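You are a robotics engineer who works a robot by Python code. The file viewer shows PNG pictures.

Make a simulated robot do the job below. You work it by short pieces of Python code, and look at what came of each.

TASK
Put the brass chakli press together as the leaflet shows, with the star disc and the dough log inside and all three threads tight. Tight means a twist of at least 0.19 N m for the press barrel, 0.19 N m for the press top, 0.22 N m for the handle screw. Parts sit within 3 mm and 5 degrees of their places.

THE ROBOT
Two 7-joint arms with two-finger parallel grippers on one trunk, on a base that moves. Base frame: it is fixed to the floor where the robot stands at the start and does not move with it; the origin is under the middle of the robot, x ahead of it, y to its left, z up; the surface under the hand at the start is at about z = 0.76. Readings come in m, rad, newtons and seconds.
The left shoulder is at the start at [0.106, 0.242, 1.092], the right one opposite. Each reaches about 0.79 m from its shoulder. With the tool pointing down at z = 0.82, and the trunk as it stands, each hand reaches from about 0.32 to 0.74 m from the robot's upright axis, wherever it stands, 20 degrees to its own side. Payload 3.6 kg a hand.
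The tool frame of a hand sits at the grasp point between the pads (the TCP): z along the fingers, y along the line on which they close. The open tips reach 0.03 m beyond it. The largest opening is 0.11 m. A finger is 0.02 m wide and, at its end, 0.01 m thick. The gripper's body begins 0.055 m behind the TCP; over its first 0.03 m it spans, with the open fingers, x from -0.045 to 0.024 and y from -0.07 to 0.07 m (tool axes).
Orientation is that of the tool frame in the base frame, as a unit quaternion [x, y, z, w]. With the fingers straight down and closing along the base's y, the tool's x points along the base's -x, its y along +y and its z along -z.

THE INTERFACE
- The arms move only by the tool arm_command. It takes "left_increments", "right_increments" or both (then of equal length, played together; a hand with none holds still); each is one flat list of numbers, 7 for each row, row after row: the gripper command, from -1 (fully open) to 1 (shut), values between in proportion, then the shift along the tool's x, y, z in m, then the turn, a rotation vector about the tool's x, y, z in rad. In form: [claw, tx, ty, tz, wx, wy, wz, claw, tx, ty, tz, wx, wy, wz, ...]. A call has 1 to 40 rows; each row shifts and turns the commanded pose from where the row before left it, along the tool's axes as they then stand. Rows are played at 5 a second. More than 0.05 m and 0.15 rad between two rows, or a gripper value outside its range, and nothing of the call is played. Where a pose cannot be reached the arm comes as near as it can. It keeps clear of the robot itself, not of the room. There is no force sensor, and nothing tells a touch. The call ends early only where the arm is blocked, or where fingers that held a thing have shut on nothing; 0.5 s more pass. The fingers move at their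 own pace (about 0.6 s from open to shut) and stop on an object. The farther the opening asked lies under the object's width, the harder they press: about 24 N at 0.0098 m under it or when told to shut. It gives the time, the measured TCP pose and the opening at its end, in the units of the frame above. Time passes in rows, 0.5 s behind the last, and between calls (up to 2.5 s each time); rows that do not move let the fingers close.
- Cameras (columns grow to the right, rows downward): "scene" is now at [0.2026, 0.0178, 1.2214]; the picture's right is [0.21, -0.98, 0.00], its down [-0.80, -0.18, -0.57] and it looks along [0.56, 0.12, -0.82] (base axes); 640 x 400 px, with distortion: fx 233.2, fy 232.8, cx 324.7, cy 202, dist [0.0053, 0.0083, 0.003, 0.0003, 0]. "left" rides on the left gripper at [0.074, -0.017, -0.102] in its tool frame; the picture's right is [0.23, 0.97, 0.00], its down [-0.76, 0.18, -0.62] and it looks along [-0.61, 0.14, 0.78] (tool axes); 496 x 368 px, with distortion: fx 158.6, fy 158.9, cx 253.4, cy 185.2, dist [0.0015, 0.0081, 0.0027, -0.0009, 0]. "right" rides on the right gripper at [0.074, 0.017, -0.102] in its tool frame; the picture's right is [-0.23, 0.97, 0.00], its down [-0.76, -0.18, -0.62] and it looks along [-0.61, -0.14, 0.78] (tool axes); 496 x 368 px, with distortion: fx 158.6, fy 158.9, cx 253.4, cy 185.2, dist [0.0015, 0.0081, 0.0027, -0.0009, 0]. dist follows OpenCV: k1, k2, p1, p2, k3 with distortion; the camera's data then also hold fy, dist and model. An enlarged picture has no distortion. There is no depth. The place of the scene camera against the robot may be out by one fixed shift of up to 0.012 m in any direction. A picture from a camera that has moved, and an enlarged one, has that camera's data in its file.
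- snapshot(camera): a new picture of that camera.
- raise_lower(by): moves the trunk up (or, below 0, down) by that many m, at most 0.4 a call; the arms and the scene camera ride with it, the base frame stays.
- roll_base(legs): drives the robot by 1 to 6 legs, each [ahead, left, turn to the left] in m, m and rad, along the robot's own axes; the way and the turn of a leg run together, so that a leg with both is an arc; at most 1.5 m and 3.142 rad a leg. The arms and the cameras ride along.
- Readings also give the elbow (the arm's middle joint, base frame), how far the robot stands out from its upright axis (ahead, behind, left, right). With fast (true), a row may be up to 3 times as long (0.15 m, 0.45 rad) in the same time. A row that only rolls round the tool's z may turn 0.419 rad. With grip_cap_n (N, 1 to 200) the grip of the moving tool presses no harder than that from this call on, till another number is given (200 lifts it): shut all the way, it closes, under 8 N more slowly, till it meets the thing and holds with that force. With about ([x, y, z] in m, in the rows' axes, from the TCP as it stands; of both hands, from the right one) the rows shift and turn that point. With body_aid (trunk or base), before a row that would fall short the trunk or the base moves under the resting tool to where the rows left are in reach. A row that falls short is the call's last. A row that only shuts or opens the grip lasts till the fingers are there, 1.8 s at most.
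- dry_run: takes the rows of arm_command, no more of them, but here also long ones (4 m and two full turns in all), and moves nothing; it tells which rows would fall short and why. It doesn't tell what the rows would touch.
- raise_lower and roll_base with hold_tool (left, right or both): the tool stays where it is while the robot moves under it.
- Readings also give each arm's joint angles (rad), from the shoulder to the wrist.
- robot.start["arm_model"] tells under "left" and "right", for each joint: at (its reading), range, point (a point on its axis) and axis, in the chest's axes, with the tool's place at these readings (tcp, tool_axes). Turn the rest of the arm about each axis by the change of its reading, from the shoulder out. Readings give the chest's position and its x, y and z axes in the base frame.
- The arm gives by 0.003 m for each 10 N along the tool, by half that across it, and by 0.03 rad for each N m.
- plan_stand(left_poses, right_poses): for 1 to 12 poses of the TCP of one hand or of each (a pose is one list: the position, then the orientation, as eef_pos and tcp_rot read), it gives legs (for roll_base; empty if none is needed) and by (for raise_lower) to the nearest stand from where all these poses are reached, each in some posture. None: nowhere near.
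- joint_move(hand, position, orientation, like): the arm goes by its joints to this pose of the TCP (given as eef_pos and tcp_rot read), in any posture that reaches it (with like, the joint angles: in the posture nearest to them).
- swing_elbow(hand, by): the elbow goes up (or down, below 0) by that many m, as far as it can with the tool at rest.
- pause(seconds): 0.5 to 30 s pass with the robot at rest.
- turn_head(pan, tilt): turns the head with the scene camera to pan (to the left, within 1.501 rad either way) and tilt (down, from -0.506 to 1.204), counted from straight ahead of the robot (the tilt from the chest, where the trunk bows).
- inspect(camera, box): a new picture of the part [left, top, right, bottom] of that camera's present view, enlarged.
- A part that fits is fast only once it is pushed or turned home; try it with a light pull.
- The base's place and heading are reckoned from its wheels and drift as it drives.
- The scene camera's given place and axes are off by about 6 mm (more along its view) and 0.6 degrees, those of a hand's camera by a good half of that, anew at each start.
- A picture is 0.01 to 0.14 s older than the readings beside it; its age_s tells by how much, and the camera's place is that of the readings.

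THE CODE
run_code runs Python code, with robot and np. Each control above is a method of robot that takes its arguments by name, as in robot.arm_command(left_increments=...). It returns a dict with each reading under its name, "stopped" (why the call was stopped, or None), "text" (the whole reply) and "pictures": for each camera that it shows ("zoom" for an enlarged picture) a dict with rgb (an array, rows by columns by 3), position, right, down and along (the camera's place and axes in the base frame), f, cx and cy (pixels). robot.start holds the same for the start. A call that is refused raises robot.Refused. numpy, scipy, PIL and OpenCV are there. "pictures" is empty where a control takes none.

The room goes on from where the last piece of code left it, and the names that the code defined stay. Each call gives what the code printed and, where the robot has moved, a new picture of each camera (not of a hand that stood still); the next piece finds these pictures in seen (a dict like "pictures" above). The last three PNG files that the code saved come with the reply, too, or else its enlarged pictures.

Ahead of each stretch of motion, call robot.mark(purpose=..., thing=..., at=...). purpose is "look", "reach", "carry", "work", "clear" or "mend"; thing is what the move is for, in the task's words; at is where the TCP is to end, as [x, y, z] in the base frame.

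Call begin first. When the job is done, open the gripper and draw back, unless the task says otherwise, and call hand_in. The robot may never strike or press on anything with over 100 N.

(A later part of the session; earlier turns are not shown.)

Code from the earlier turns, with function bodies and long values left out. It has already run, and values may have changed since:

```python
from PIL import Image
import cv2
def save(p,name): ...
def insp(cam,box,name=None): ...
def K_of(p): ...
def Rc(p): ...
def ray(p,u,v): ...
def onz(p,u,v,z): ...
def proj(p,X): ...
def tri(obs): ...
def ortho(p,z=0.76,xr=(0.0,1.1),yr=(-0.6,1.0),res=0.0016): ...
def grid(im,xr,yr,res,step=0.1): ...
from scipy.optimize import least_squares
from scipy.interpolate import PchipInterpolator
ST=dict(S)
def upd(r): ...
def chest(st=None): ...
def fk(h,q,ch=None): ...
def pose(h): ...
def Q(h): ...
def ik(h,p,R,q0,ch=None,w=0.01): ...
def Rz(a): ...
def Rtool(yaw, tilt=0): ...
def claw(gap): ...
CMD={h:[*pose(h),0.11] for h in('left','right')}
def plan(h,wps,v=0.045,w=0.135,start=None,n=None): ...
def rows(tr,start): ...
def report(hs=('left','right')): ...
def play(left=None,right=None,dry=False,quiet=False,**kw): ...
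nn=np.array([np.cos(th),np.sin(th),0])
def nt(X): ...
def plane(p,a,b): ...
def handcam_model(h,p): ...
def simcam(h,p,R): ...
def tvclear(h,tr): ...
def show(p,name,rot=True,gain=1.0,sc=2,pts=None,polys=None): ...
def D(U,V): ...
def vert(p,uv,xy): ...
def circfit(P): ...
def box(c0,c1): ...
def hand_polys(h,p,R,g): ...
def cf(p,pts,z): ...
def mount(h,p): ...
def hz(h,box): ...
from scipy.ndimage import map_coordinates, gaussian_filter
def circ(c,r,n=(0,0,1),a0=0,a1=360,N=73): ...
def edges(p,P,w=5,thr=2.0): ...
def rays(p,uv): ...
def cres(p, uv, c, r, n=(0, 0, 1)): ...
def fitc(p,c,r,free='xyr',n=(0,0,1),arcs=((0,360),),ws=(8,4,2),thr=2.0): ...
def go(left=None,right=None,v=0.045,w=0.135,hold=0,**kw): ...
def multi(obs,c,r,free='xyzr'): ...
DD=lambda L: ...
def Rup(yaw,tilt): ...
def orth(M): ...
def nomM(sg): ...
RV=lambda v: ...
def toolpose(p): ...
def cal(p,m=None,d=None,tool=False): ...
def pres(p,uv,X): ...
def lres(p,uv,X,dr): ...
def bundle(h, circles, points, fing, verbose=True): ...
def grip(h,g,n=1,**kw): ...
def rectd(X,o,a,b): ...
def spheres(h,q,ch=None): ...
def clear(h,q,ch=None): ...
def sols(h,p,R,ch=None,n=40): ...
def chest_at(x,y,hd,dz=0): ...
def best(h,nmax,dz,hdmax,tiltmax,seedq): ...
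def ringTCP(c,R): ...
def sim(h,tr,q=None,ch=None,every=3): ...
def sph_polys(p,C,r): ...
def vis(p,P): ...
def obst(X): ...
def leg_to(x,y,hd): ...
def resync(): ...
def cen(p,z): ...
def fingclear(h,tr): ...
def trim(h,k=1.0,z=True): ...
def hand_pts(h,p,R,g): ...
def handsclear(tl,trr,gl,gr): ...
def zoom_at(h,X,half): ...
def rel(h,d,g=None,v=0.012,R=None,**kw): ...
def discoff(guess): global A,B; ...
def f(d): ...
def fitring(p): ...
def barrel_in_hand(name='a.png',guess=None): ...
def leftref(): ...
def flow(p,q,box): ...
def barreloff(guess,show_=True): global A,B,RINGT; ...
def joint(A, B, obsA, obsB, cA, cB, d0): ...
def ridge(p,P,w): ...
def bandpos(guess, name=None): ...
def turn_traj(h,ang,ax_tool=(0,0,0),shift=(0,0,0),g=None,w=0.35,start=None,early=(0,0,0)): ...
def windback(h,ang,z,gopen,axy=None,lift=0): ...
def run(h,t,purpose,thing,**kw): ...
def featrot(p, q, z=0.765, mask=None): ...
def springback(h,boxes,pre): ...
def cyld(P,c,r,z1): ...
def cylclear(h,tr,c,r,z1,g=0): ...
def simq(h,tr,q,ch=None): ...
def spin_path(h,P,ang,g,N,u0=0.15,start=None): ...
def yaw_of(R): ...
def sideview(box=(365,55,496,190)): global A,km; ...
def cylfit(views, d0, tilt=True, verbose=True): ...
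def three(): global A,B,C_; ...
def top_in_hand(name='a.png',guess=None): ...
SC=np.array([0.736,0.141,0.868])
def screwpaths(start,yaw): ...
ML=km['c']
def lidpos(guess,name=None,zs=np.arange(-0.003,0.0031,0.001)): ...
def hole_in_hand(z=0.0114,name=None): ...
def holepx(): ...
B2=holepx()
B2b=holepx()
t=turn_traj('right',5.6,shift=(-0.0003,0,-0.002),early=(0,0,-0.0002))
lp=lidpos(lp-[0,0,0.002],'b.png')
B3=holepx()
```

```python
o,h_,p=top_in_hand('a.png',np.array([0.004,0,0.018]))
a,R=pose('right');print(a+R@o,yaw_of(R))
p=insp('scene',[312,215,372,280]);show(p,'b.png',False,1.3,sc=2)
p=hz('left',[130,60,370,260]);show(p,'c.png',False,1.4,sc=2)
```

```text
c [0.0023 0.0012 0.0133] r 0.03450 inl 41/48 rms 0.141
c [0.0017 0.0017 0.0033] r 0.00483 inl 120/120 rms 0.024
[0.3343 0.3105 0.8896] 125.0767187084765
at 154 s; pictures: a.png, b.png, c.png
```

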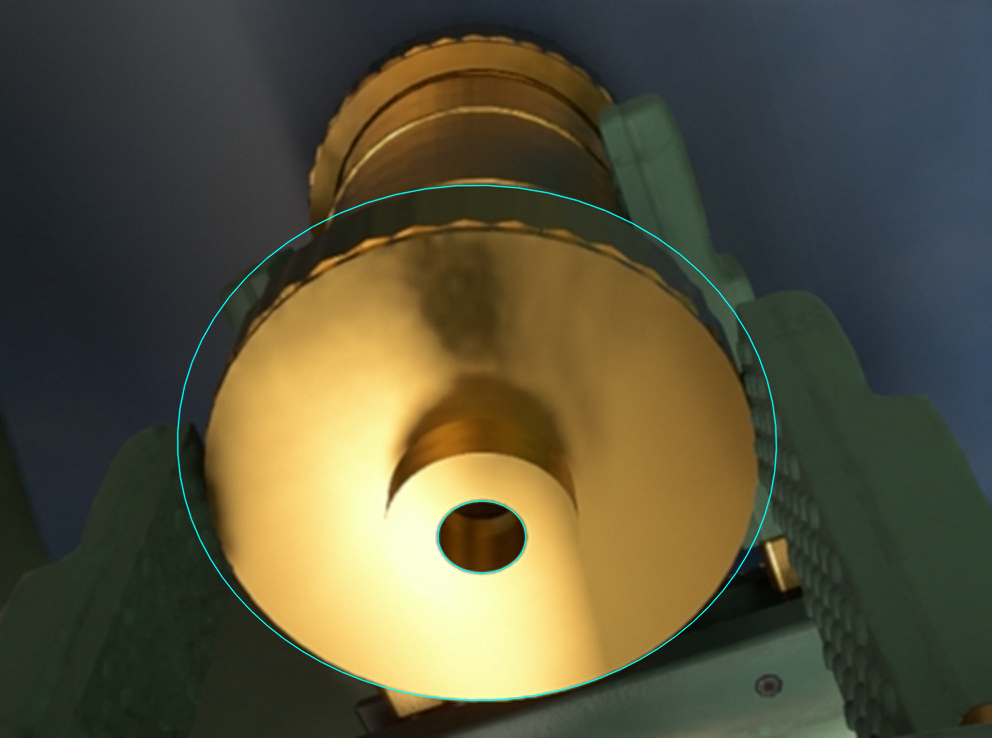

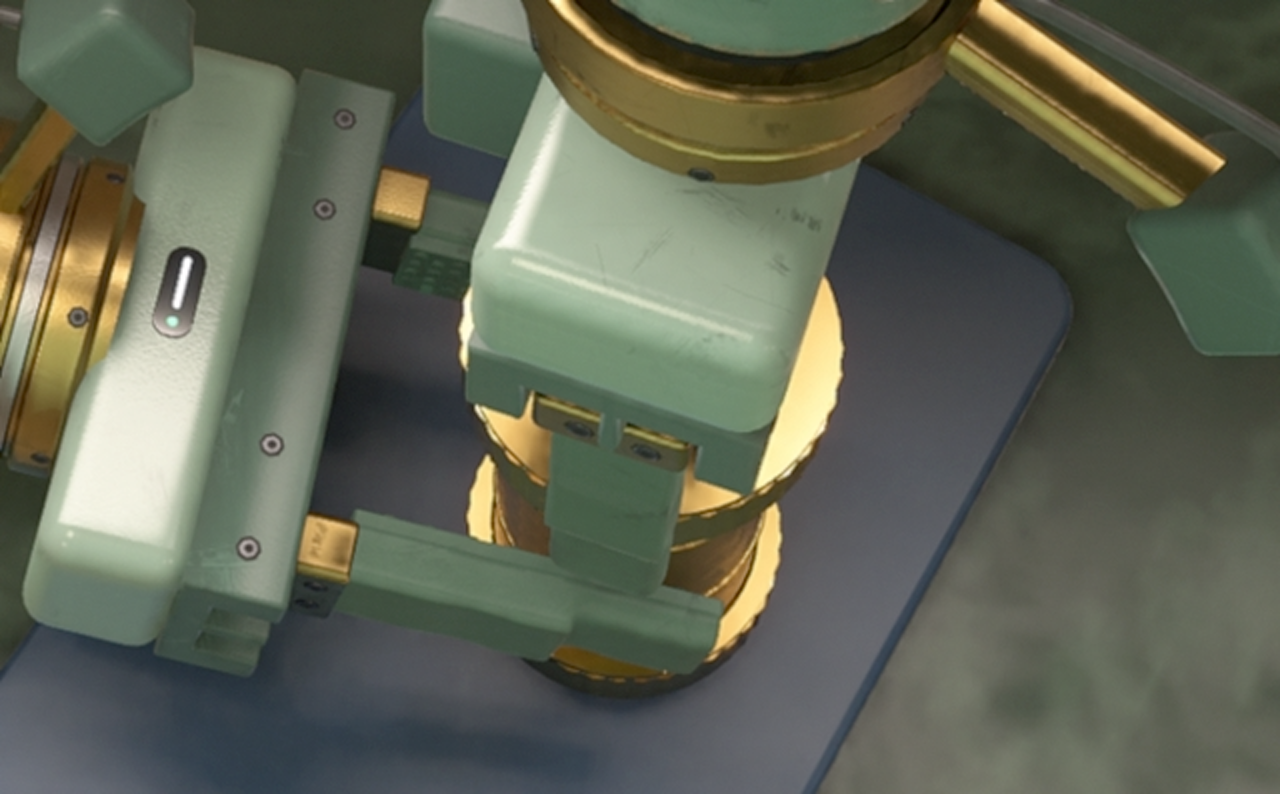

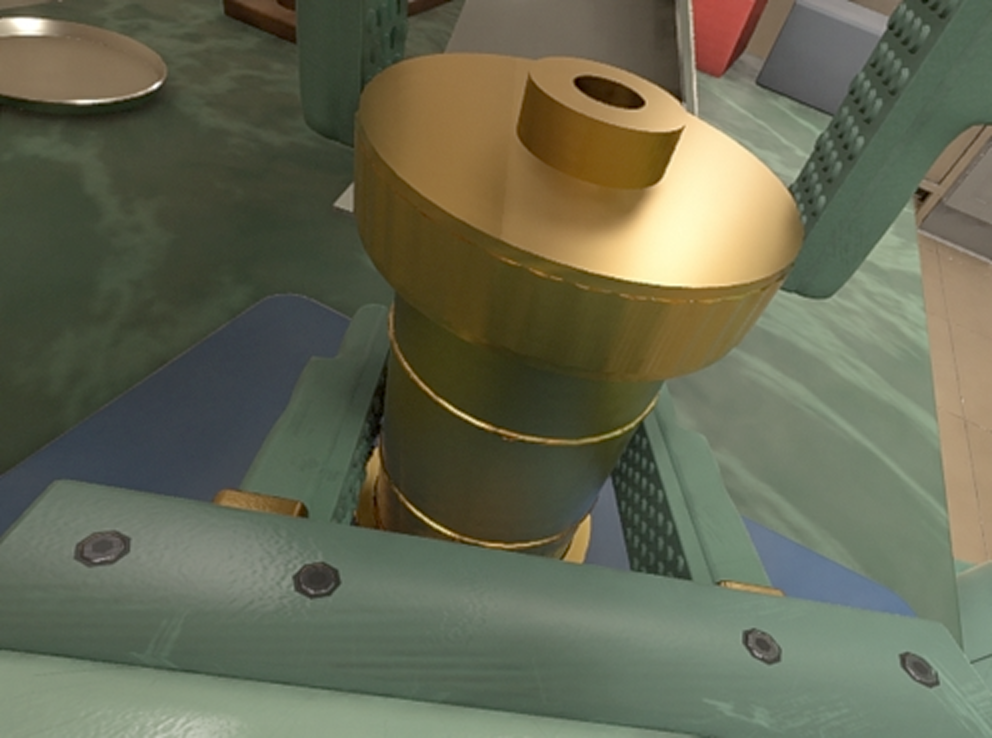

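```python
def camrot(p,q,rois,depths):
    # rotation (base axes) and shift of a hand camera from patches at assumed depths
    g0=cv2.cvtColor(p['rgb'],cv2.COLOR_RGB2GRAY).astype(np.float32);g1=cv2.cvtColor(q['rgb'],cv2.COLOR_RGB2GRAY).astype(np.float32)
    out=[]
    for (u0,v0,u1,v1),d in zip(rois,depths):
        T=g0[v0:v1,u0:u1];M=np.array([[1,0,u0],[0,1,v0]],np.float32)
        res=cv2.matchTemplate(g1,T,cv2.TM_CCOEFF_NORMED);v,u=np.unravel_index(res.argmax(),res.shape);M[:,2]=u,v
        cc,M=cv2.findTransformECC(T,g1,M,cv2.MOTION_TRANSLATION,(3,100,1e-6))
        du,dv=M[0,2]-u0,M[1,2]-v0;uc,vc=(u0+u1)/2,(v0+v1)/2
        ray_=lambda u,v:(np.array(p['right'])*(u-p['cx'])/p['f']+np.array(p['down'])*(v-p['cy'])/p['f']+np.array(p['along']))
        a,b=ray_(uc,vc),ray_(uc+du,vc+dv)
        daz=np.arctan2(a[1],a[0])-np.arctan2(b[1],b[0]);del_=np.arcsin(a[2]/np.linalg.norm(a))-np.arcsin(b[2]/np.linalg.norm(b))
        print((u0,v0),'cc %.3f px %.2f %.2f  turn about z %.4f, up %.4f'%(cc,du,dv,daz,del_));out.append(daz)
    return out
rois=[(395,5,460,50),(445,20,492,70),(345,100,445,190),(108,66,145,100)]
camrot(B2b,B3,rois,[3]*4);camrot(B2,B2b,rois,[3]*4)
print(seen.keys(), ST.keys())
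```

```text
(395, 5) cc 0.997 px -7.12 0.13  turn about z -0.0102, up 0.0028
(445, 20) cc 0.885 px -292.48 9.42  turn about z -0.4745, up 0.1353
(345, 100) cc 0.842 px 10.16 6.58  turn about z 0.0228, up 0.0030
(108, 66) cc 0.624 px -58.80 -33.09  turn about z -0.1129, up -0.0235
(395, 5) cc 0.999 px 2.15 -2.21  turn about z 0.0014, up -0.0030
(445, 20) cc 0.750 px -53.59 58.22  turn about z -0.0282, up 0.0855
(345, 100) cc 0.720 px -15.14 -8.44  turn about z -0.0328, up -0.0028
(108, 66) cc 0.915 px -56.22 12.64  turn about z -0.1057, up 0.0410
dict_keys(['scene', 'right', 'left']) dict_keys(['stopped', 'text', 'clock', 'left_eef_pos', 'left_tcp_rot', 'left_finger_gap', 'left_joint angles', 'left_elbow', 'right_eef_pos', 'right_tcp_rot', 'right_finger_gap', 'right_joint angles', 'right_elbow', 'trunk travel left (down, up)', 'robot x, y, heading', 'stands out', 'chest position', 'chest axes', 'head pan, tilt', 'pictures', 'arm_model', "left joints allow a turn about the tool's z of", 'stopped in row 5 (left hand)', "right joints allow a turn about the tool's z of"])
at 154 s; pictures: none, as the robot has not moved
```

```python
rois=[(395,5,440,40),(350,18,385,70),(345,100,400,170),(108,66,145,100)]
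camrot(B2,B3,rois,[3]*4)
print(seen['right']['position'],ST['chest position'],ST['robot x, y, heading'])
Image.fromarray(np.vstack([B2['rgb'],B3['rgb']])).save('a.png')
p=robot.snapshot(camera='right')['pictures']['right'];print(p['position'])
Image.fromarray(np.vstack([seen['right']['rgb'],p['rgb']])).save('b.png')
```

```text
(395, 5) cc 0.998 px -5.05 -2.01  turn about z -0.0088, up -0.0002
(350, 18) cc 0.995 px -4.55 -1.75  turn about z -0.0084, up -0.0000
(345, 100) cc 0.997 px -4.02 -1.52  turn about z -0.0082, up 0.0002
(108, 66) cc 0.983 px -2.96 -0.81  turn about z -0.0058, up 0.0001
[0.3625 0.2436 1.0057] [0.1165, 0.0841, 1.2462] [0.0864, 0.0644, 0.628]
[0.3625 0.2436 1.0057]
at 154 s; pictures: a.png, b.png
```

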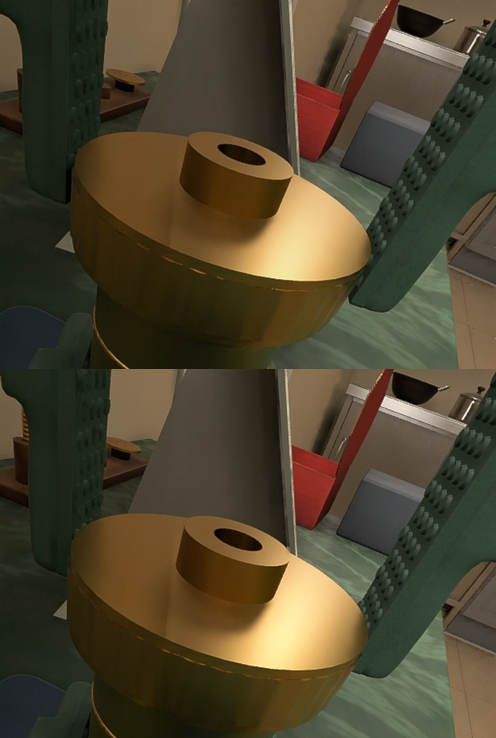

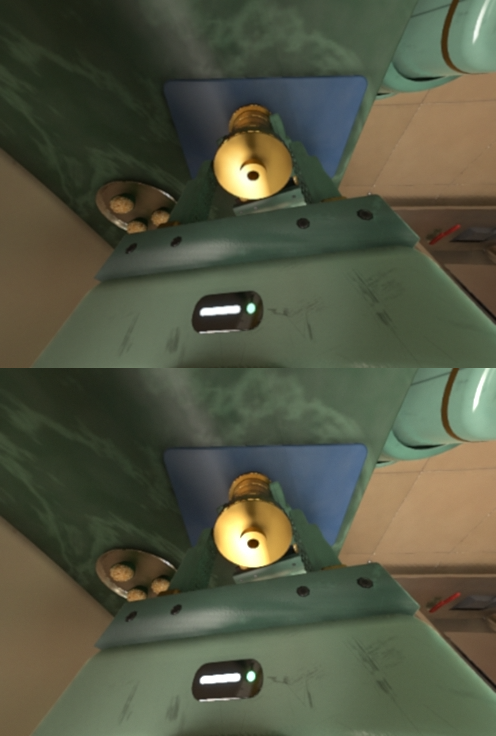

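```python
boxes=[[85,170,175,237],[300,55,390,122]]
pre=[hz('right',b) for b in boxes]
robot.mark(purpose='clear',thing='press top',at=[float(x) for x in CMD['right'][0]])
r=grip('right',0.085,grip_cap_n=200)
springback('right',boxes,pre)
B4=holepx();camrot(B3,B4,rois[:3],[3]*4);report(['left'])
lp=lidpos(lp,'b.png')
o,h_,p=top_in_hand('a.png',np.array([-0.004,0,0.017]))
a,R=pose('right');print(a+R@o,yaw_of(R))
```

```text
right pos [0.3331 0.3146 0.9036] err mm [ 1.4 -0.4  1.3] rot err [-0.0009 -0.0018  0.0011] gap 0.0853 q [ 1.258  0.049 -1.639  1.677 -2.581  1.859  2.655] elbow [0.4975, 0.0769, 1.1161]
right hand turned about z by -0.0055 rad [-3.5713 -3.1437  0.    ] [-0.2824 -2.8204  0.    ] 0.4297756107206863
hole px (np.float64(237.42442748091602), np.float64(169.8854961832061), 655)
(395, 5) cc 0.999 px 5.72 -0.81  turn about z 0.0077, up -0.0029
(350, 18) cc 0.996 px 4.40 -0.87  turn about z 0.0063, up -0.0028
(345, 100) cc 0.997 px 4.25 -0.57  turn about z 0.0066, up -0.0030
left pos [0.3233 0.3234 0.8261] err mm [-0.34    0.4638  0.6051] rot err [-0.0025 -0.0016 -0.0022] gap 0.0551 q [ 0.838  0.789 -1.778  1.611 -2.66  -0.602  0.515] elbow [-0.0003, 0.5487, 1.0636]
lid top rel. rim [-2.6574  3.633   5.1884] lean [ 0.2353 -0.0737] 184
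c [-0.0029  0.0009  0.0207] r 0.03450 inl 67/69 rms 0.055
c [-0.0014  0.0013  0.0107] r 0.00521 inl 120/120 rms 0.012
[0.3308 0.3165 0.8828] 124.56294953439931
at 154 s; pictures: scene, right, b.png, a.png
```

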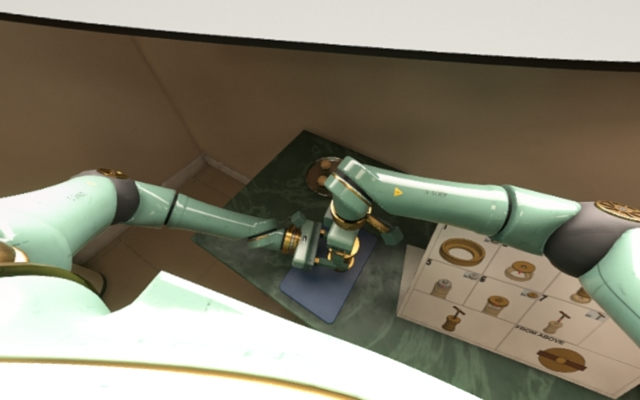

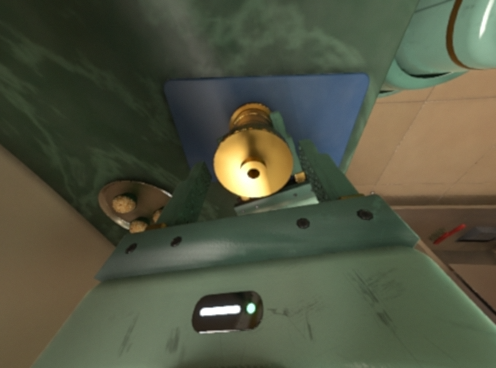

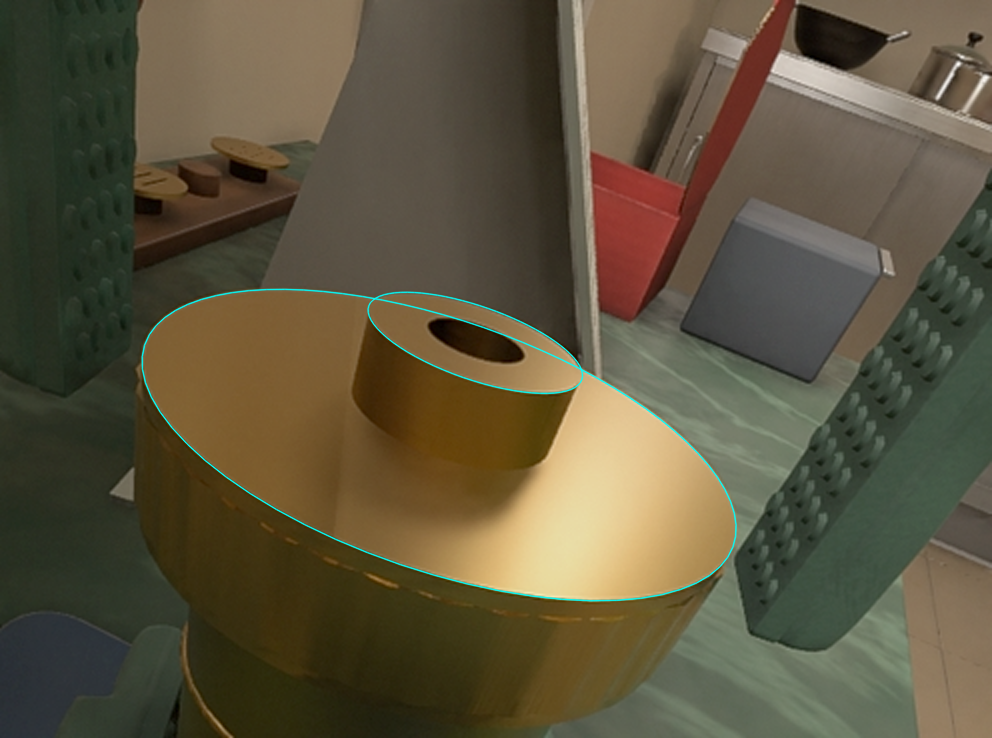

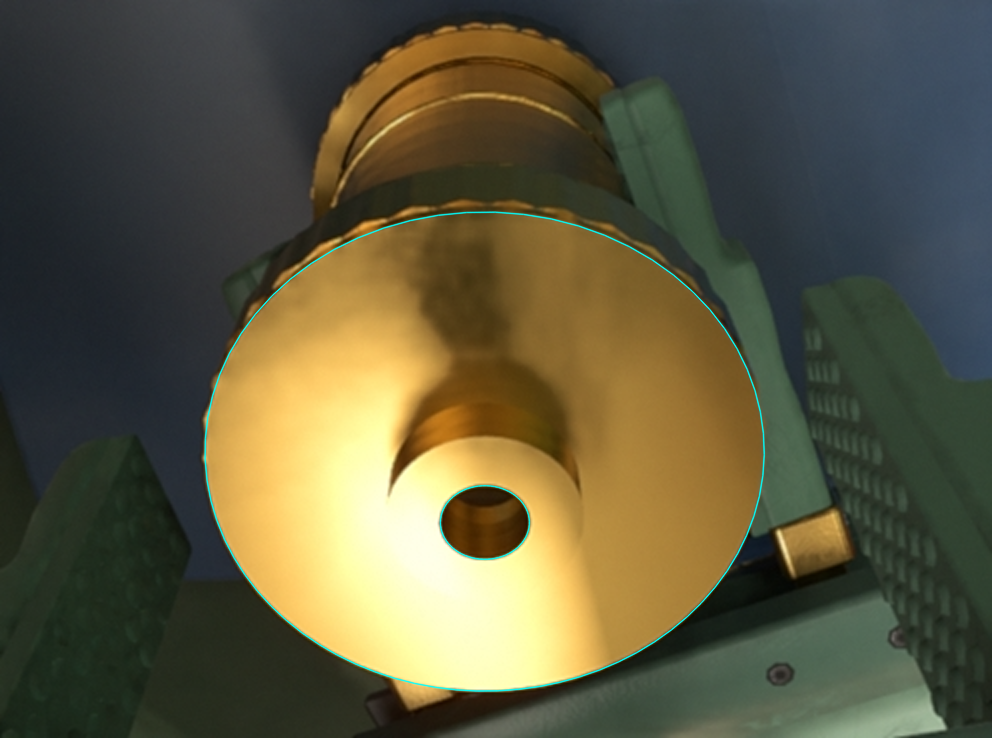

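```python
nrm=lambda x:np.array([x[3],x[4],1])/np.linalg.norm([x[3],x[4],1])
def lidfit(B,guess):
    best_=None
    for dz in np.arange(-0.002,0.0021,0.001):
        x=np.r_[ML+guess[:3]+[0,0,dz],0,0]
        for w in(7,4,2):
            n=nrm(x);c=x[:3];u0=edges(B,circ(c+n*0.008,0.012,n,N=50),w);u1=edges(B,circ(c,0.0345,n,N=120),w);u2=edges(B,circ(c+n*0.008,0.0053,n,N=30),min(w,4))
            f=lambda x:np.r_[cres(B,u0,x[:3]+nrm(x)*0.008,0.012,nrm(x)),cres(B,u1,x[:3],0.0345,nrm(x)),cres(B,u2,x[:3]+nrm(x)*0.008,0.0053,nrm(x))]*1000
            s=least_squares(f,x,loss='cauchy',f_scale=0.3 if w>5 else 0.12,x_scale=[0.001]*3+[0.02]*2);x=s.x
        sc_=(np.abs(s.fun)<0.2).sum()
        if best_ is None or sc_>best_[0]: best_=(sc_,x)
    return best_[1]
ims=[]
for B,g in((B2,[0,0.0011,0.0068]),(B2b,[0,0.0011,0.0064]),(B3,[-0.003,0.0035,0.0054]),(B4,[-0.0026,0.0036,0.0052])):
    c=cal(B);x=lidfit(c,np.array(g));n=nrm(x)
    G=B['rgb'].astype(float).sum(2);pts=[]
    for v in range(338,368,3):
        u=92+np.argmax(gaussian_filter(G[v,92:135],0.8)-gaussian_filter(G[v,92:135],4));pts.append((u,v))
    pts=np.array(pts,float)
    out=[]
    for rb in(0.028,0.0285):
        s=least_squares(lambda z:cres(c,pts,x[:3]-n*z[0],rb,n)*1000,[0.04],x_scale=0.001,loss='soft_l1',f_scale=0.2);out.append((round(s.x[0]*1000,2),round(s.fun.std(),2)))
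    print((x[:3]-ML)*1000,np.degrees(x[3:]),out,pts[[0,-1]].tolist(),(c['position']-ML)*1000)
    ims.append(cv2.resize(B['rgb'][250:369,60:200],None,fx=3,fy=3,interpolation=cv2.INTER_CUBIC))
Image.fromarray(np.vstack([np.hstack(ims[:2]),np.hstack(ims[2:])])).save('a.png')
```

```text
[-0.03    1.1406  6.8736] [0.4287 0.0203] [(np.float64(38.15), np.float64(0.05)), (np.float64(37.45), np.float64(0.09))] [[99.0, 338.0], [123.0, 365.0]] [-58.0334  82.2122  40.0984]
[-0.1369  0.7854  7.0586] [0.3214 0.0069] [(np.float64(38.18), np.float64(0.05)), (np.float64(37.48), np.float64(0.1))] [[99.0, 338.0], [123.0, 365.0]] [-58.2486  81.7003  40.5508]
[-2.9967  3.5088  5.4234] [0.2198 0.3346] [(np.float64(36.16), np.float64(0.09)), (np.float64(35.3), np.float64(0.16))] [[94.0, 338.0], [111.0, 365.0]] [-58.1915  82.8767  40.7709]
[-2.65    3.6264  5.1854] [ 0.2283 -0.071 ] [(np.float64(36.14), np.float64(0.08)), (np.float64(35.3), np.float64(0.15))] [[94.0, 338.0], [112.0, 365.0]] [-58.8133  82.3835  40.7815]
at 154 s; pictures: a.png
```

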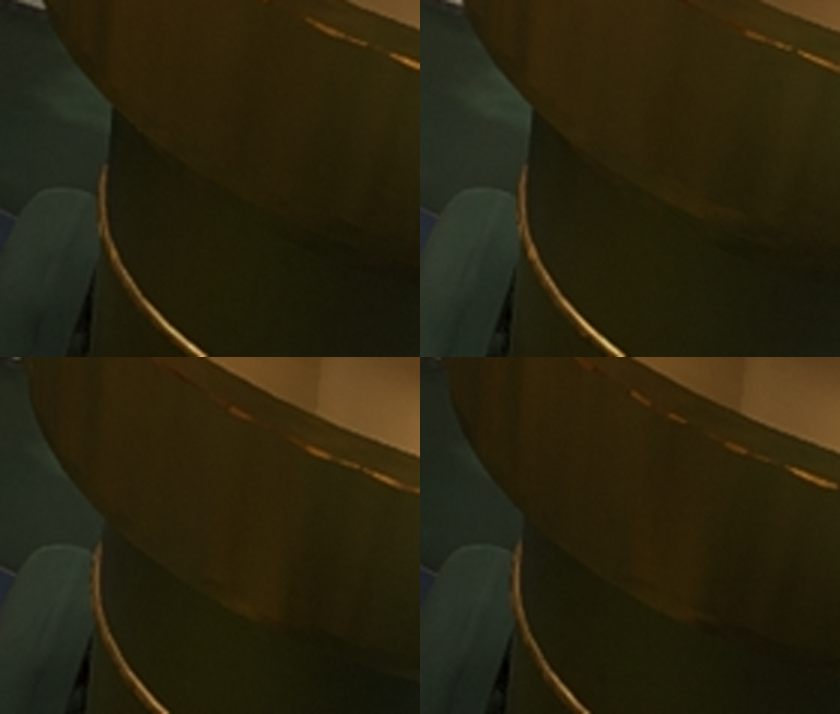

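```python
print(ST["right joints allow a turn about the tool's z of"])
def screwpoly(c,hd,L=0.0415,n=np.array([0,0,1.]),ln=0.10):
    d=np.array([np.cos(np.radians(hd)),np.sin(np.radians(hd)),0]);return [np.array([c-d*L,c+d*L]),np.array([c+n*0.008,c-n*ln])]
Ls=cal(zoom_at('left',SC-[0,0,0.04],0.13));show(Ls,'a.png',False,1.3,polys=screwpoly(SC,27))
Ss=insp('scene',[470,170,570,235]);show(Ss,'b.png',False,1.3,polys=screwpoly(SC,27))
```

```text
[0.524, -5.934]
at 154 s; pictures: a.png, b.png
```

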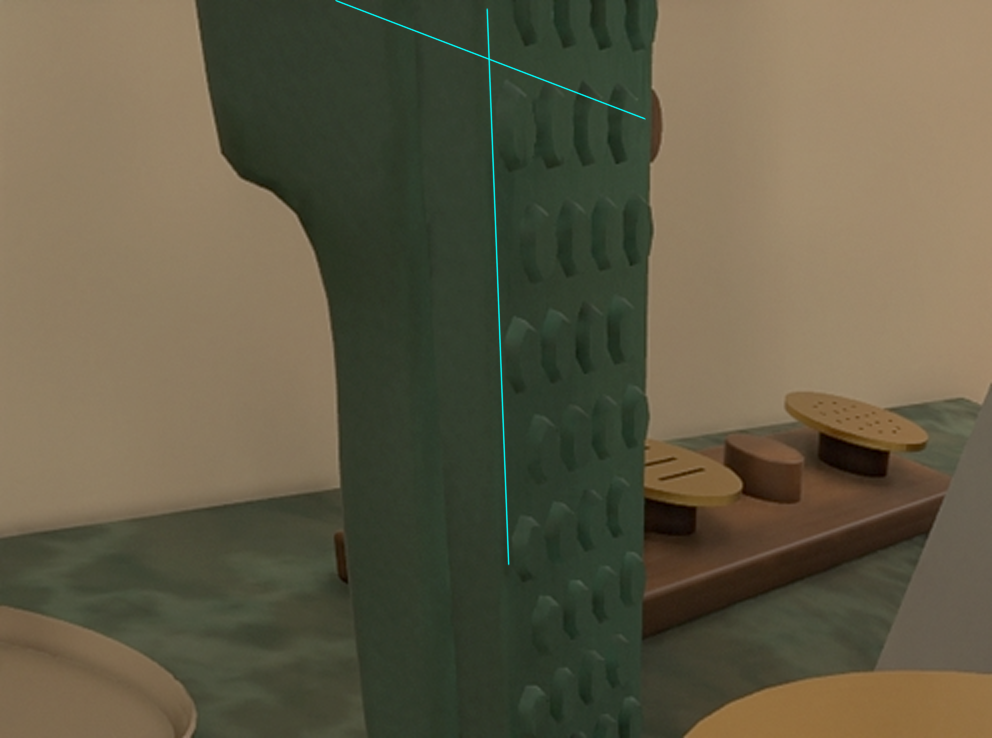

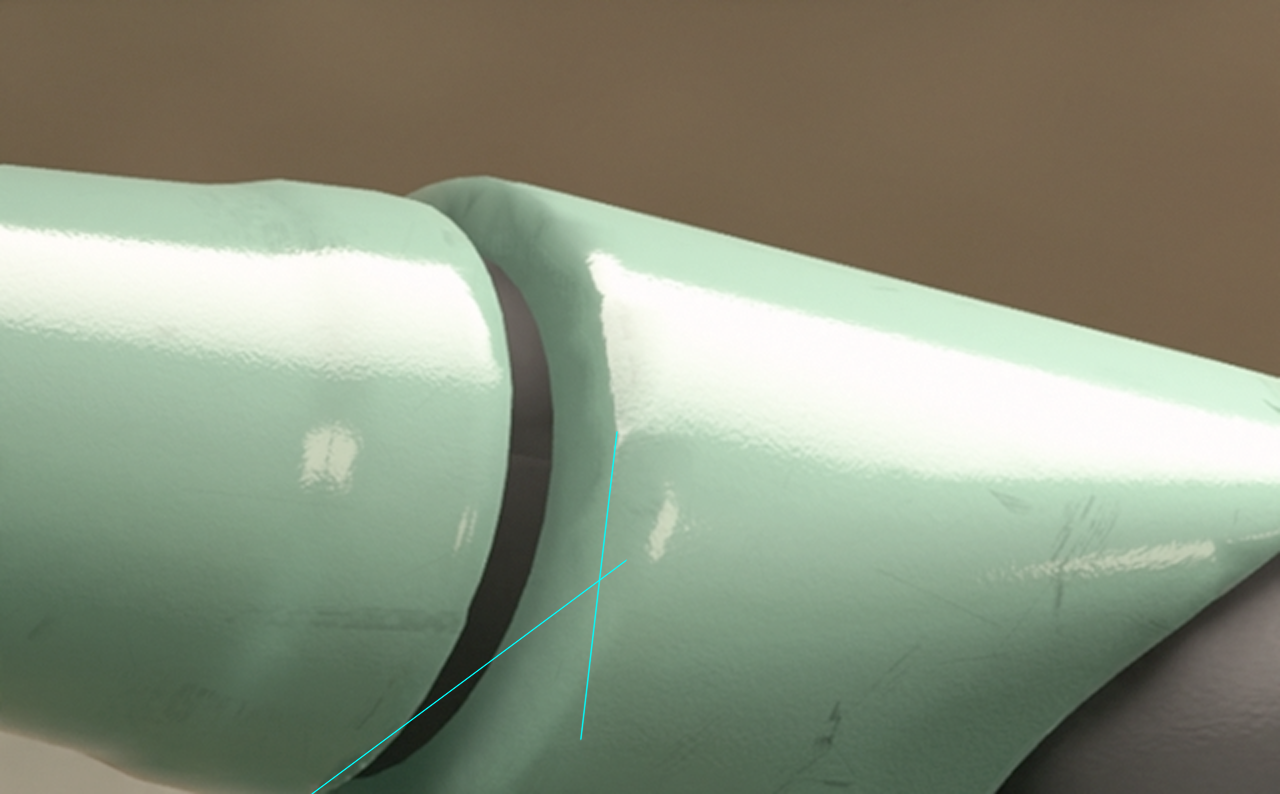

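```python
p0=CMD['right'][0];y0=yaw_of(CMD['right'][1]);print(y0)
ang=-np.radians(297-y0)
def path2(P,yaws,gaps,v=0.04,start=None,w=0.3):
    p,R,g=start or CMD['right'];P=np.array([p]+[np.array(x,float) for x in P]);Y=np.array(yaws,float);G=np.r_[g,gaps]
    d=np.maximum(np.maximum(np.linalg.norm(np.diff(P,axis=0),axis=1)/v,np.abs(np.radians(np.diff(Y)))/w),1.2);s=np.r_[0,np.cumsum(d)]
    fp=PchipInterpolator(s,P);fy=PchipInterpolator(s,Y);N=int(np.ceil(s[-1]))+2
    k=np.arange(N);wt=np.minimum(1,np.minimum((k+1)/2.0,(N-k)/2.5));u=np.clip(np.cumsum(wt)/wt.sum()*s[-1],0,s[-1])
    return [(fp(x),Rz(float(fy(x))-Y[0])@R,float(np.interp(x,s,G))) for x in u]
ta=path2([p0+[0,0,0.036],(0.45,0.35,0.937),(0.58,0.30,0.925),(0.68,0.195,0.922)],[y0,y0+15,y0+130,297,297],[0.085,0.07,0.07,0.095])
q=Q('right')
for p,R,g in ta:
    q,e=ik('right',p,R,q);print(p.round(3),round(yaw_of(R)),q.round(2),'%.3f'%e,fk('right',q)[2][3].round(2),clear('right',q),fingclear('right',[(p,R,g)]))
tb=path2([SC+[0,0,0.054],SC+[0,0,0.02]],[297]*3,[0.105,0.105],start=ta[-1])
for p,R,g in tb:
    q,e=ik('right',p,R,q);print(p.round(3),round(yaw_of(R)),q.round(2),'%.3f'%e,fk('right',q)[2][3].round(2),clear('right',q),fingclear('right',[(p,R,g)]))
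print(handsclear([tuple(CMD['left'])],ta[:6],0.056,0.0),cylclear('right',ta[:6],(0.3308,0.3170),0.0355,0.886),cylclear('right',ta[:6],(0.3308,0.3170),0.012,0.894))
play(right=ta+tb,dry=True);
```

```text
124.49923045766904
[0.332 0.315 0.92 ] 130 [ 1.3   0.05 -1.64  1.7  -2.54  1.87  2.57] 0.000 [0.5  0.08 1.13] {'leaf': 0.062, 'tv': 0.152, 'wall': 0.273} [0.079]
[0.332 0.315 0.938] 142 [ 1.36  0.05 -1.64  1.72 -2.48  1.86  2.4 ] 0.000 [0.51 0.09 1.15] {'leaf': 0.078, 'tv': 0.145, 'wall': 0.266} [0.074]
[0.336 0.317 0.938] 156 [ 1.4   0.05 -1.67  1.71 -2.42  1.81  2.17] 0.000 [0.51 0.09 1.16] {'leaf': 0.071, 'tv': 0.14, 'wall': 0.264} [0.069]
[0.346 0.322 0.938] 171 [ 1.44  0.05 -1.7   1.68 -2.36  1.75  1.9 ] 0.000 [0.51 0.09 1.17] {'leaf': 0.07, 'tv': 0.131, 'wall': 0.261} [0.063]
[0.36  0.329 0.938] -172 [ 1.48  0.05 -1.74  1.64 -2.29  1.7   1.6 ] 0.000 [0.51 0.09 1.18] {'leaf': 0.085, 'tv': 0.118, 'wall': 0.258} [0.081]
[0.378 0.336 0.938] -156 [ 1.51  0.06 -1.77  1.58 -2.23  1.64  1.27] 0.000 [0.52 0.09 1.19] {'leaf': 0.072, 'tv': 0.102, 'wall': 0.237} [0.076]
[0.399 0.342 0.938] -139 [ 1.54  0.06 -1.8   1.52 -2.16  1.59  0.93] 0.000 [0.52 0.09 1.2 ] {'leaf': 0.064, 'tv': 0.086, 'wall': 0.214} [0.07]
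[0.421 0.347 0.937] -123 [ 1.57  0.07 -1.82  1.46 -2.1   1.55  0.6 ] 0.000 [0.52 0.09 1.21] {'leaf': 0.066, 'tv': 0.07, 'wall': 0.197} [0.069]
[0.444 0.35  0.937] -109 [ 1.59  0.08 -1.85  1.41 -2.05  1.52  0.29] 0.000 [0.52 0.08 1.21] {'leaf': 0.077, 'tv': 0.057, 'wall': 0.184} [0.085]
[0.469 0.347 0.936] -96 [ 1.6   0.1  -1.87  1.36 -2.01  1.49 -0.01] 0.000 [0.53 0.08 1.21] {'leaf': 0.073, 'tv': 0.047, 'wall': 0.174} [0.11]
[0.504 0.337 0.932] -81 [ 1.61  0.15 -1.9   1.33 -1.96  1.46 -0.34] 0.000 [0.54 0.07 1.22] {'leaf': 0.066, 'tv': 0.04, 'wall': 0.146} [0.089]
[0.541 0.321 0.928] -69 [ 1.62  0.21 -1.92  1.29 -1.93  1.43 -0.64] 0.000 [0.55 0.05 1.22] {'leaf': 0.05, 'tv': 0.038, 'wall': 0.117} [0.05]
[0.575 0.303 0.925] -63 [ 1.62  0.27 -1.94  1.26 -1.9   1.41 -0.84] 0.000 [0.56 0.03 1.22] {'leaf': 0.049, 'tv': 0.037, 'wall': 0.093} [0.052]
[0.603 0.284 0.924] -63 [ 1.62  0.33 -1.94  1.24 -1.89  1.41 -0.91] 0.000 [0.56 0.02 1.22] {'leaf': 0.059, 'tv': 0.037, 'wall': 0.075} [0.063]
[0.629 0.26  0.923] -63 [ 1.62  0.39 -1.95  1.23 -1.87  1.4  -0.98] 0.000 [ 0.57 -0.    1.22] {'leaf': 0.066, 'tv': 0.038, 'wall': 0.06} [0.069]
[0.654 0.232 0.922] -63 [ 1.63  0.47 -1.96  1.24 -1.87  1.39 -1.05] 0.000 [ 0.58 -0.02  1.22] {'leaf': 0.069, 'tv': 0.039, 'wall': 0.049} [0.072]
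[0.672 0.208 0.922] -63 [ 1.63  0.53 -1.97  1.25 -1.86  1.38 -1.1 ] 0.000 [ 0.58 -0.04  1.22] {'leaf': 0.069, 'tv': 0.041, 'wall': 0.043} [0.072]
[0.68  0.195 0.922] -63 [ 1.64  0.56 -1.97  1.26 -1.86  1.38 -1.12] 0.000 [ 0.58 -0.05  1.22] {'leaf': 0.068, 'tv': 0.042, 'wall': 0.04} [0.071]
[0.695 0.18  0.922] -63 [ 1.63  0.59 -1.97  1.23 -1.84  1.37 -1.18] 0.000 [ 0.58 -0.06  1.22] {'leaf': 0.071, 'tv': 0.042, 'wall': 0.032} [0.075]
[0.72  0.156 0.922] -63 [ 1.63  0.63 -1.97  1.18 -1.82  1.38 -1.28] 0.000 [ 0.59 -0.08  1.22] {'leaf': 0.077, 'tv': 0.042, 'wall': 0.019} [0.08]
[0.735 0.142 0.922] -63 [ 1.63  0.65 -1.98  1.14 -1.8   1.38 -1.34] 0.000 [ 0.59 -0.08  1.22] {'leaf': 0.08, 'tv': 0.042, 'wall': 0.011} [0.084]
[0.736 0.141 0.917] -63 [ 1.61  0.64 -1.97  1.12 -1.8   1.37 -1.35] 0.000 [ 0.59 -0.08  1.22] {'leaf': 0.082, 'tv': 0.047, 'wall': 0.01} [0.084]
[0.736 0.141 0.899] -63 [ 1.57  0.63 -1.97  1.08 -1.8   1.34 -1.35] 0.000 [ 0.58 -0.08  1.21] {'leaf': 0.087, 'tv': 0.064, 'wall': 0.01} [0.085]
[0.736 0.141 0.888] -63 [ 1.55  0.61 -1.96  1.06 -1.79  1.32 -1.35] 0.000 [ 0.58 -0.07  1.2 ] {'leaf': 0.081, 'tv': 0.075, 'wall': 0.01} [0.088]
[0.051, 0.067, 0.061, 0.055, 0.053, 0.057] [0.007, 0.023, 0.023, 0.022, 0.022, 0.029] [0.03, 0.033, 0.03, 0.025, 0.03, 0.045]
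24 rows; every row is in reach
at 154 s; pictures: scene
```

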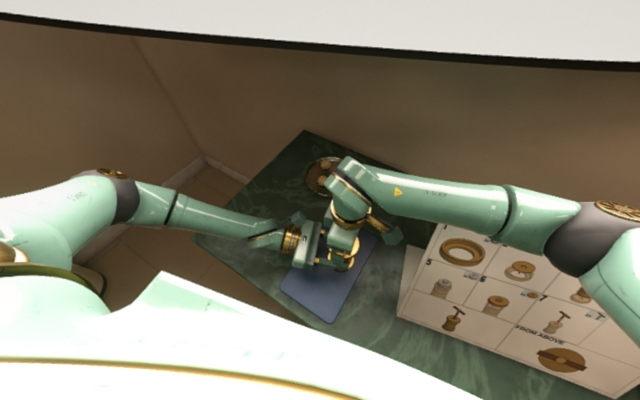

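```python
ta=path2([p0+[0,0,0.036],(0.45,0.35,0.935),(0.56,0.315,0.924),(0.615,0.268,0.922)],[y0,y0+15,y0+135,297,297],[0.085,0.085,0.095,0.10])
print(fingclear('right',ta));simq('right',ta,Q('right'))
r=run('right',ta,'reach','handle screw',fast=True)
print(clear('right',Q('right')))
R1=cal(zoom_at('right',SC-[0,0,0.03],0.11));show(R1,'a.png',False,1.4,polys=screwpoly(SC,27))
L1=cal(zoom_at('left',SC-[0,0,0.04],0.13));show(L1,'b.png',False,1.3,polys=screwpoly(SC,27))
R1w=cal(hz('right',[0,0,496,368]));show(R1w,'c.png',False,1.4)
```

```text
[0.079, 0.073, 0.069, 0.064, 0.083, 0.078, 0.07, 0.072, 0.093, 0.121, 0.073, 0.047, 0.055, 0.061, 0.062]
   right [0.615 0.268 0.922] [ 1.62  0.37 -1.95  1.26 -1.88  1.39 -0.93] e0.000 j6min 1.39 margin [1.34 0.45 0.61 0.79 0.32 0.99 0.43] {'leaf': 0.049, 'tv': 0.039, 'wall': 0.07} [0.57 0.   1.22]
15 rows; every row is in reach
right pos [0.6192 0.2675 0.9204] err mm [ 4.2 -0.5 -1.6] rot err [-0.0003  0.0072  0.004 ] gap 0.0998 q [ 1.641  0.37  -1.984  1.255 -1.841  1.37  -0.942] elbow [0.5685, 0.0036, 1.2246]
{'leaf': 0.06, 'tv': 0.04, 'wall': 0.069}
at 158 s; pictures: scene, right, a.png, b.png, c.png
```

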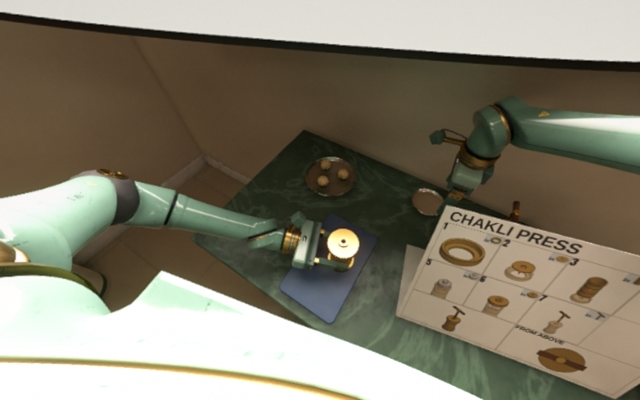

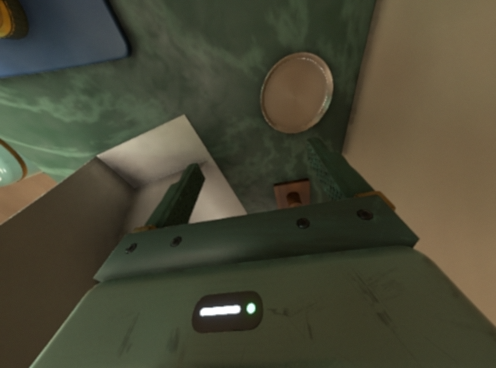

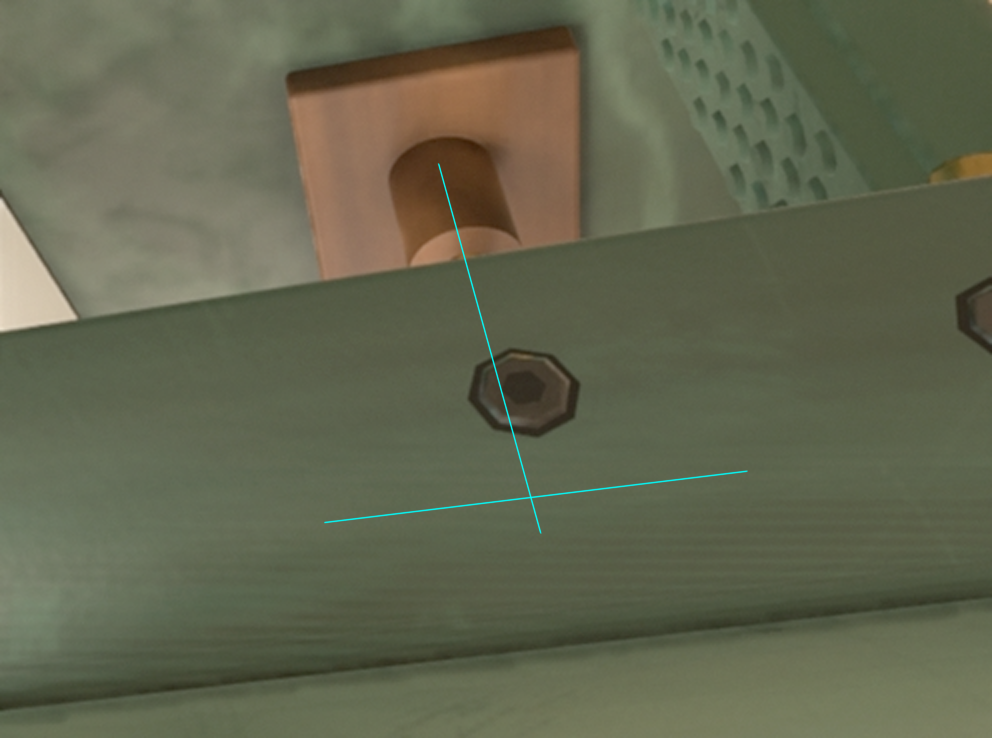

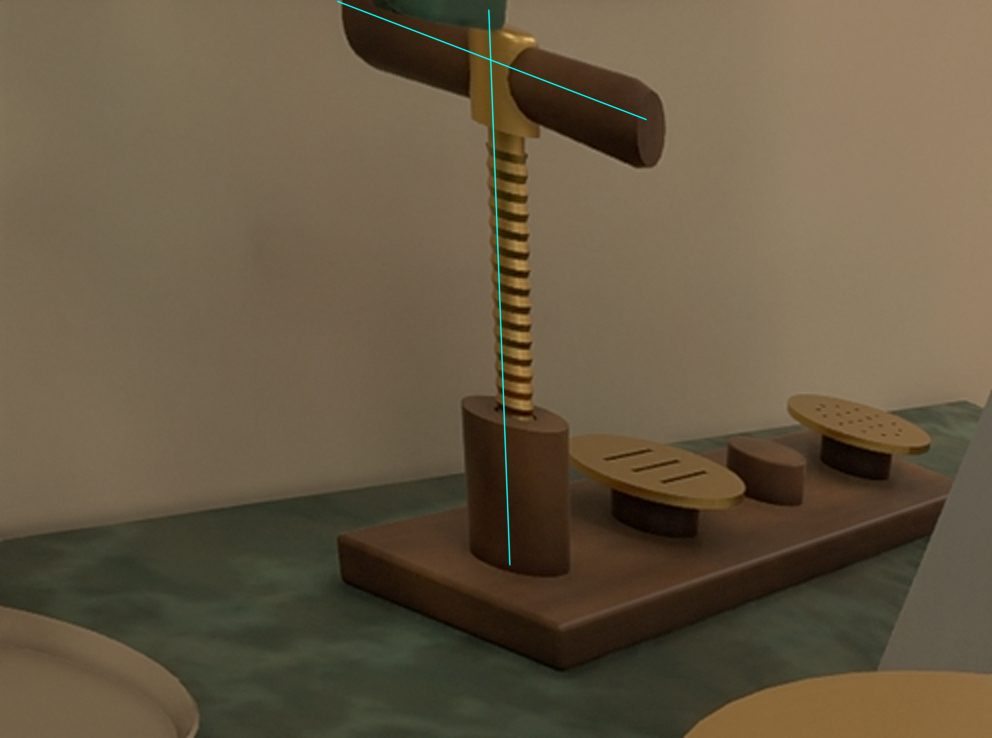

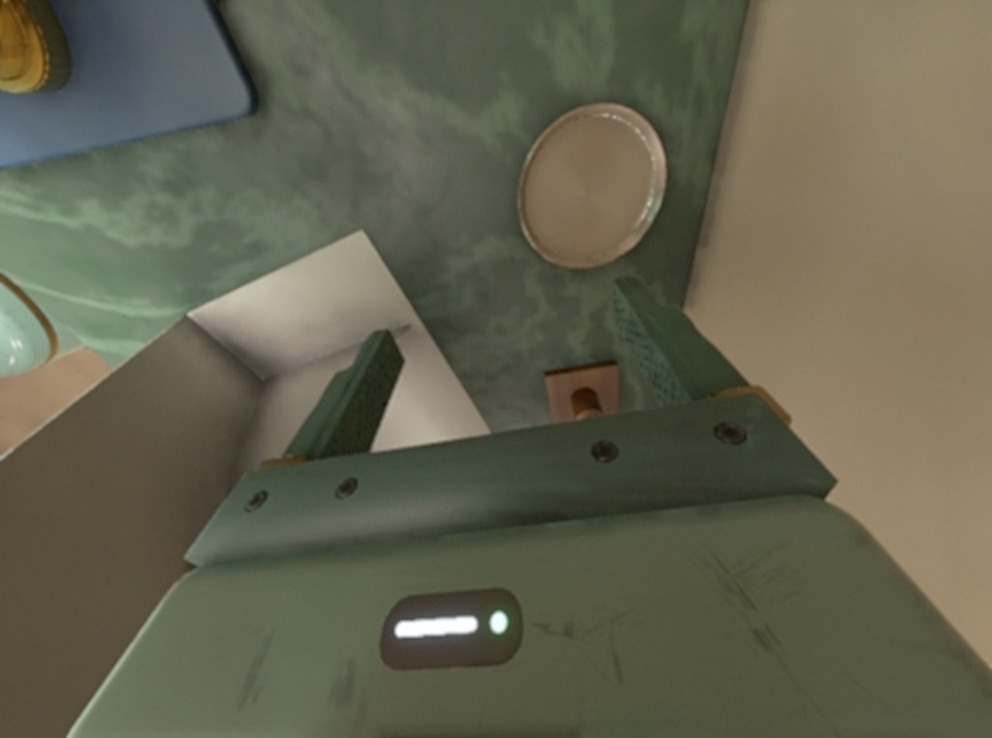

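```python
for U in[(748,5),(712,175),(686,300)]:
    X=onz(R1w,*D(*U),0.76);print(X,X@nn)
for U in[(0,540),(460,472)]:
    X=onz(L1,*D(*U),0.76);print('L',X,X@nn)
print('socket top',tri([(R1,*D(467,268)),(L1,*D(515,413))]))
print('board corner',tri([(R1,*D(289,95)),(L1,*D(561,628))]),tri([(R1,*D(579,50)),(L1,*D(338,537))]))
Ss=insp('scene',[480,185,560,235]);show(Ss,'b.png',False,1.4,sc=1,polys=screwpoly(SC,27))
L2=cal(zoom_at('left',SC+[0,0,0.0],0.13));show(L2,'a.png',False,1.3,polys=screwpoly(SC,27))
```

```text
[0.7163 0.4153 0.76  ] 0.8228158181727925
[0.7468 0.3429 0.76  ] 0.8216552840744752
[0.7833 0.2573 0.76  ] 0.8206767806748152
L [0.772  0.2626 0.76  ] 0.8124970443296824
L [0.8388 0.101  0.76  ] 0.8086469200472713
socket top (array([0.7383, 0.1369, 0.8017]), [np.float64(0.0005574159505517783), np.float64(0.0005574159505516809)])
board corner (array([0.6907, 0.1521, 0.7681]), [np.float64(0.0008620723901221185), np.float64(0.000862072390122154)]) (array([0.7549, 0.1829, 0.7675]), [np.float64(0.0007412968873723509), np.float64(0.0007412968873723461)])
at 158 s; pictures: b.png, a.png
```

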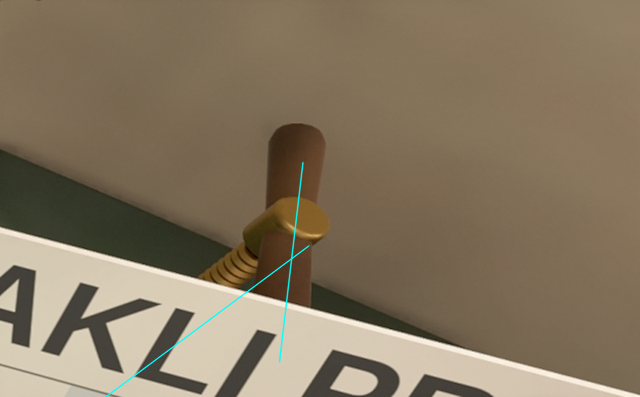

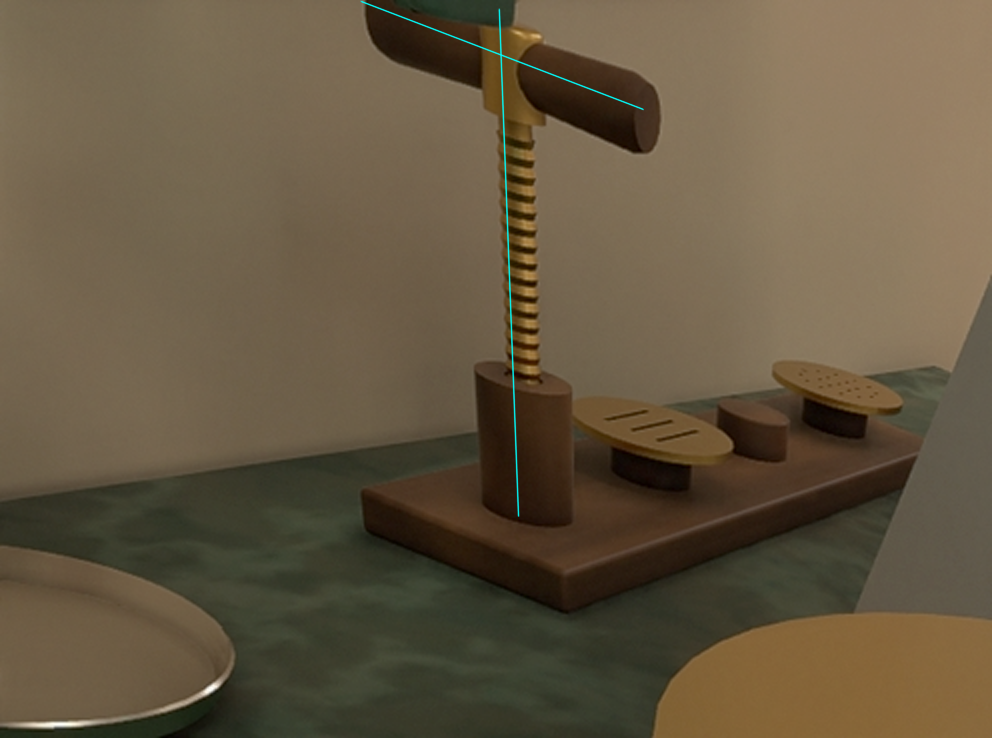

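```python
t=plan('right',[((0.675,0.198,0.921),None,0.104),((0.7345,0.138,0.918),None,0.104)])
print(fingclear('right',t));simq('right',t,Q('right'))
r=run('right',t,'reach','handle screw')
print(clear('right',Q('right')))
SC=np.array([0.7383,0.1369,0.865])
R2=cal(hz('right',[170,60,330,179]));show(R2,'a.png',False,1.5,polys=screwpoly(SC,27))
L3=cal(zoom_at('left',SC+[0,0,0.0],0.13));show(L3,'b.png',False,1.3,polys=screwpoly(SC,27))
```

```text
[0.063, 0.067, 0.072, 0.077, 0.081]
   right [0.734 0.138 0.918] [ 1.64  0.65 -2.02  1.14 -1.77  1.35 -1.34] e0.000 j6min 1.34 margin [1.31 0.82 0.55 1.11 1.02 1.5  1.67] {'leaf': 0.06, 'tv': 0.041, 'wall': 0.013} [ 0.59 -0.08  1.22]
5 rows; every row is in reach
right pos [0.7331 0.1363 0.918 ] err mm [-1.4 -1.7  0. ] rot err [-0.0003  0.0072  0.004 ] gap 0.1028 q [ 1.641  0.661 -2.012  1.159 -1.772  1.351 -1.34 ] elbow [0.5865, -0.0823, 1.224]
{'leaf': 0.076, 'tv': 0.046, 'wall': 0.016}
at 159 s; pictures: scene, right, a.png, b.png
```

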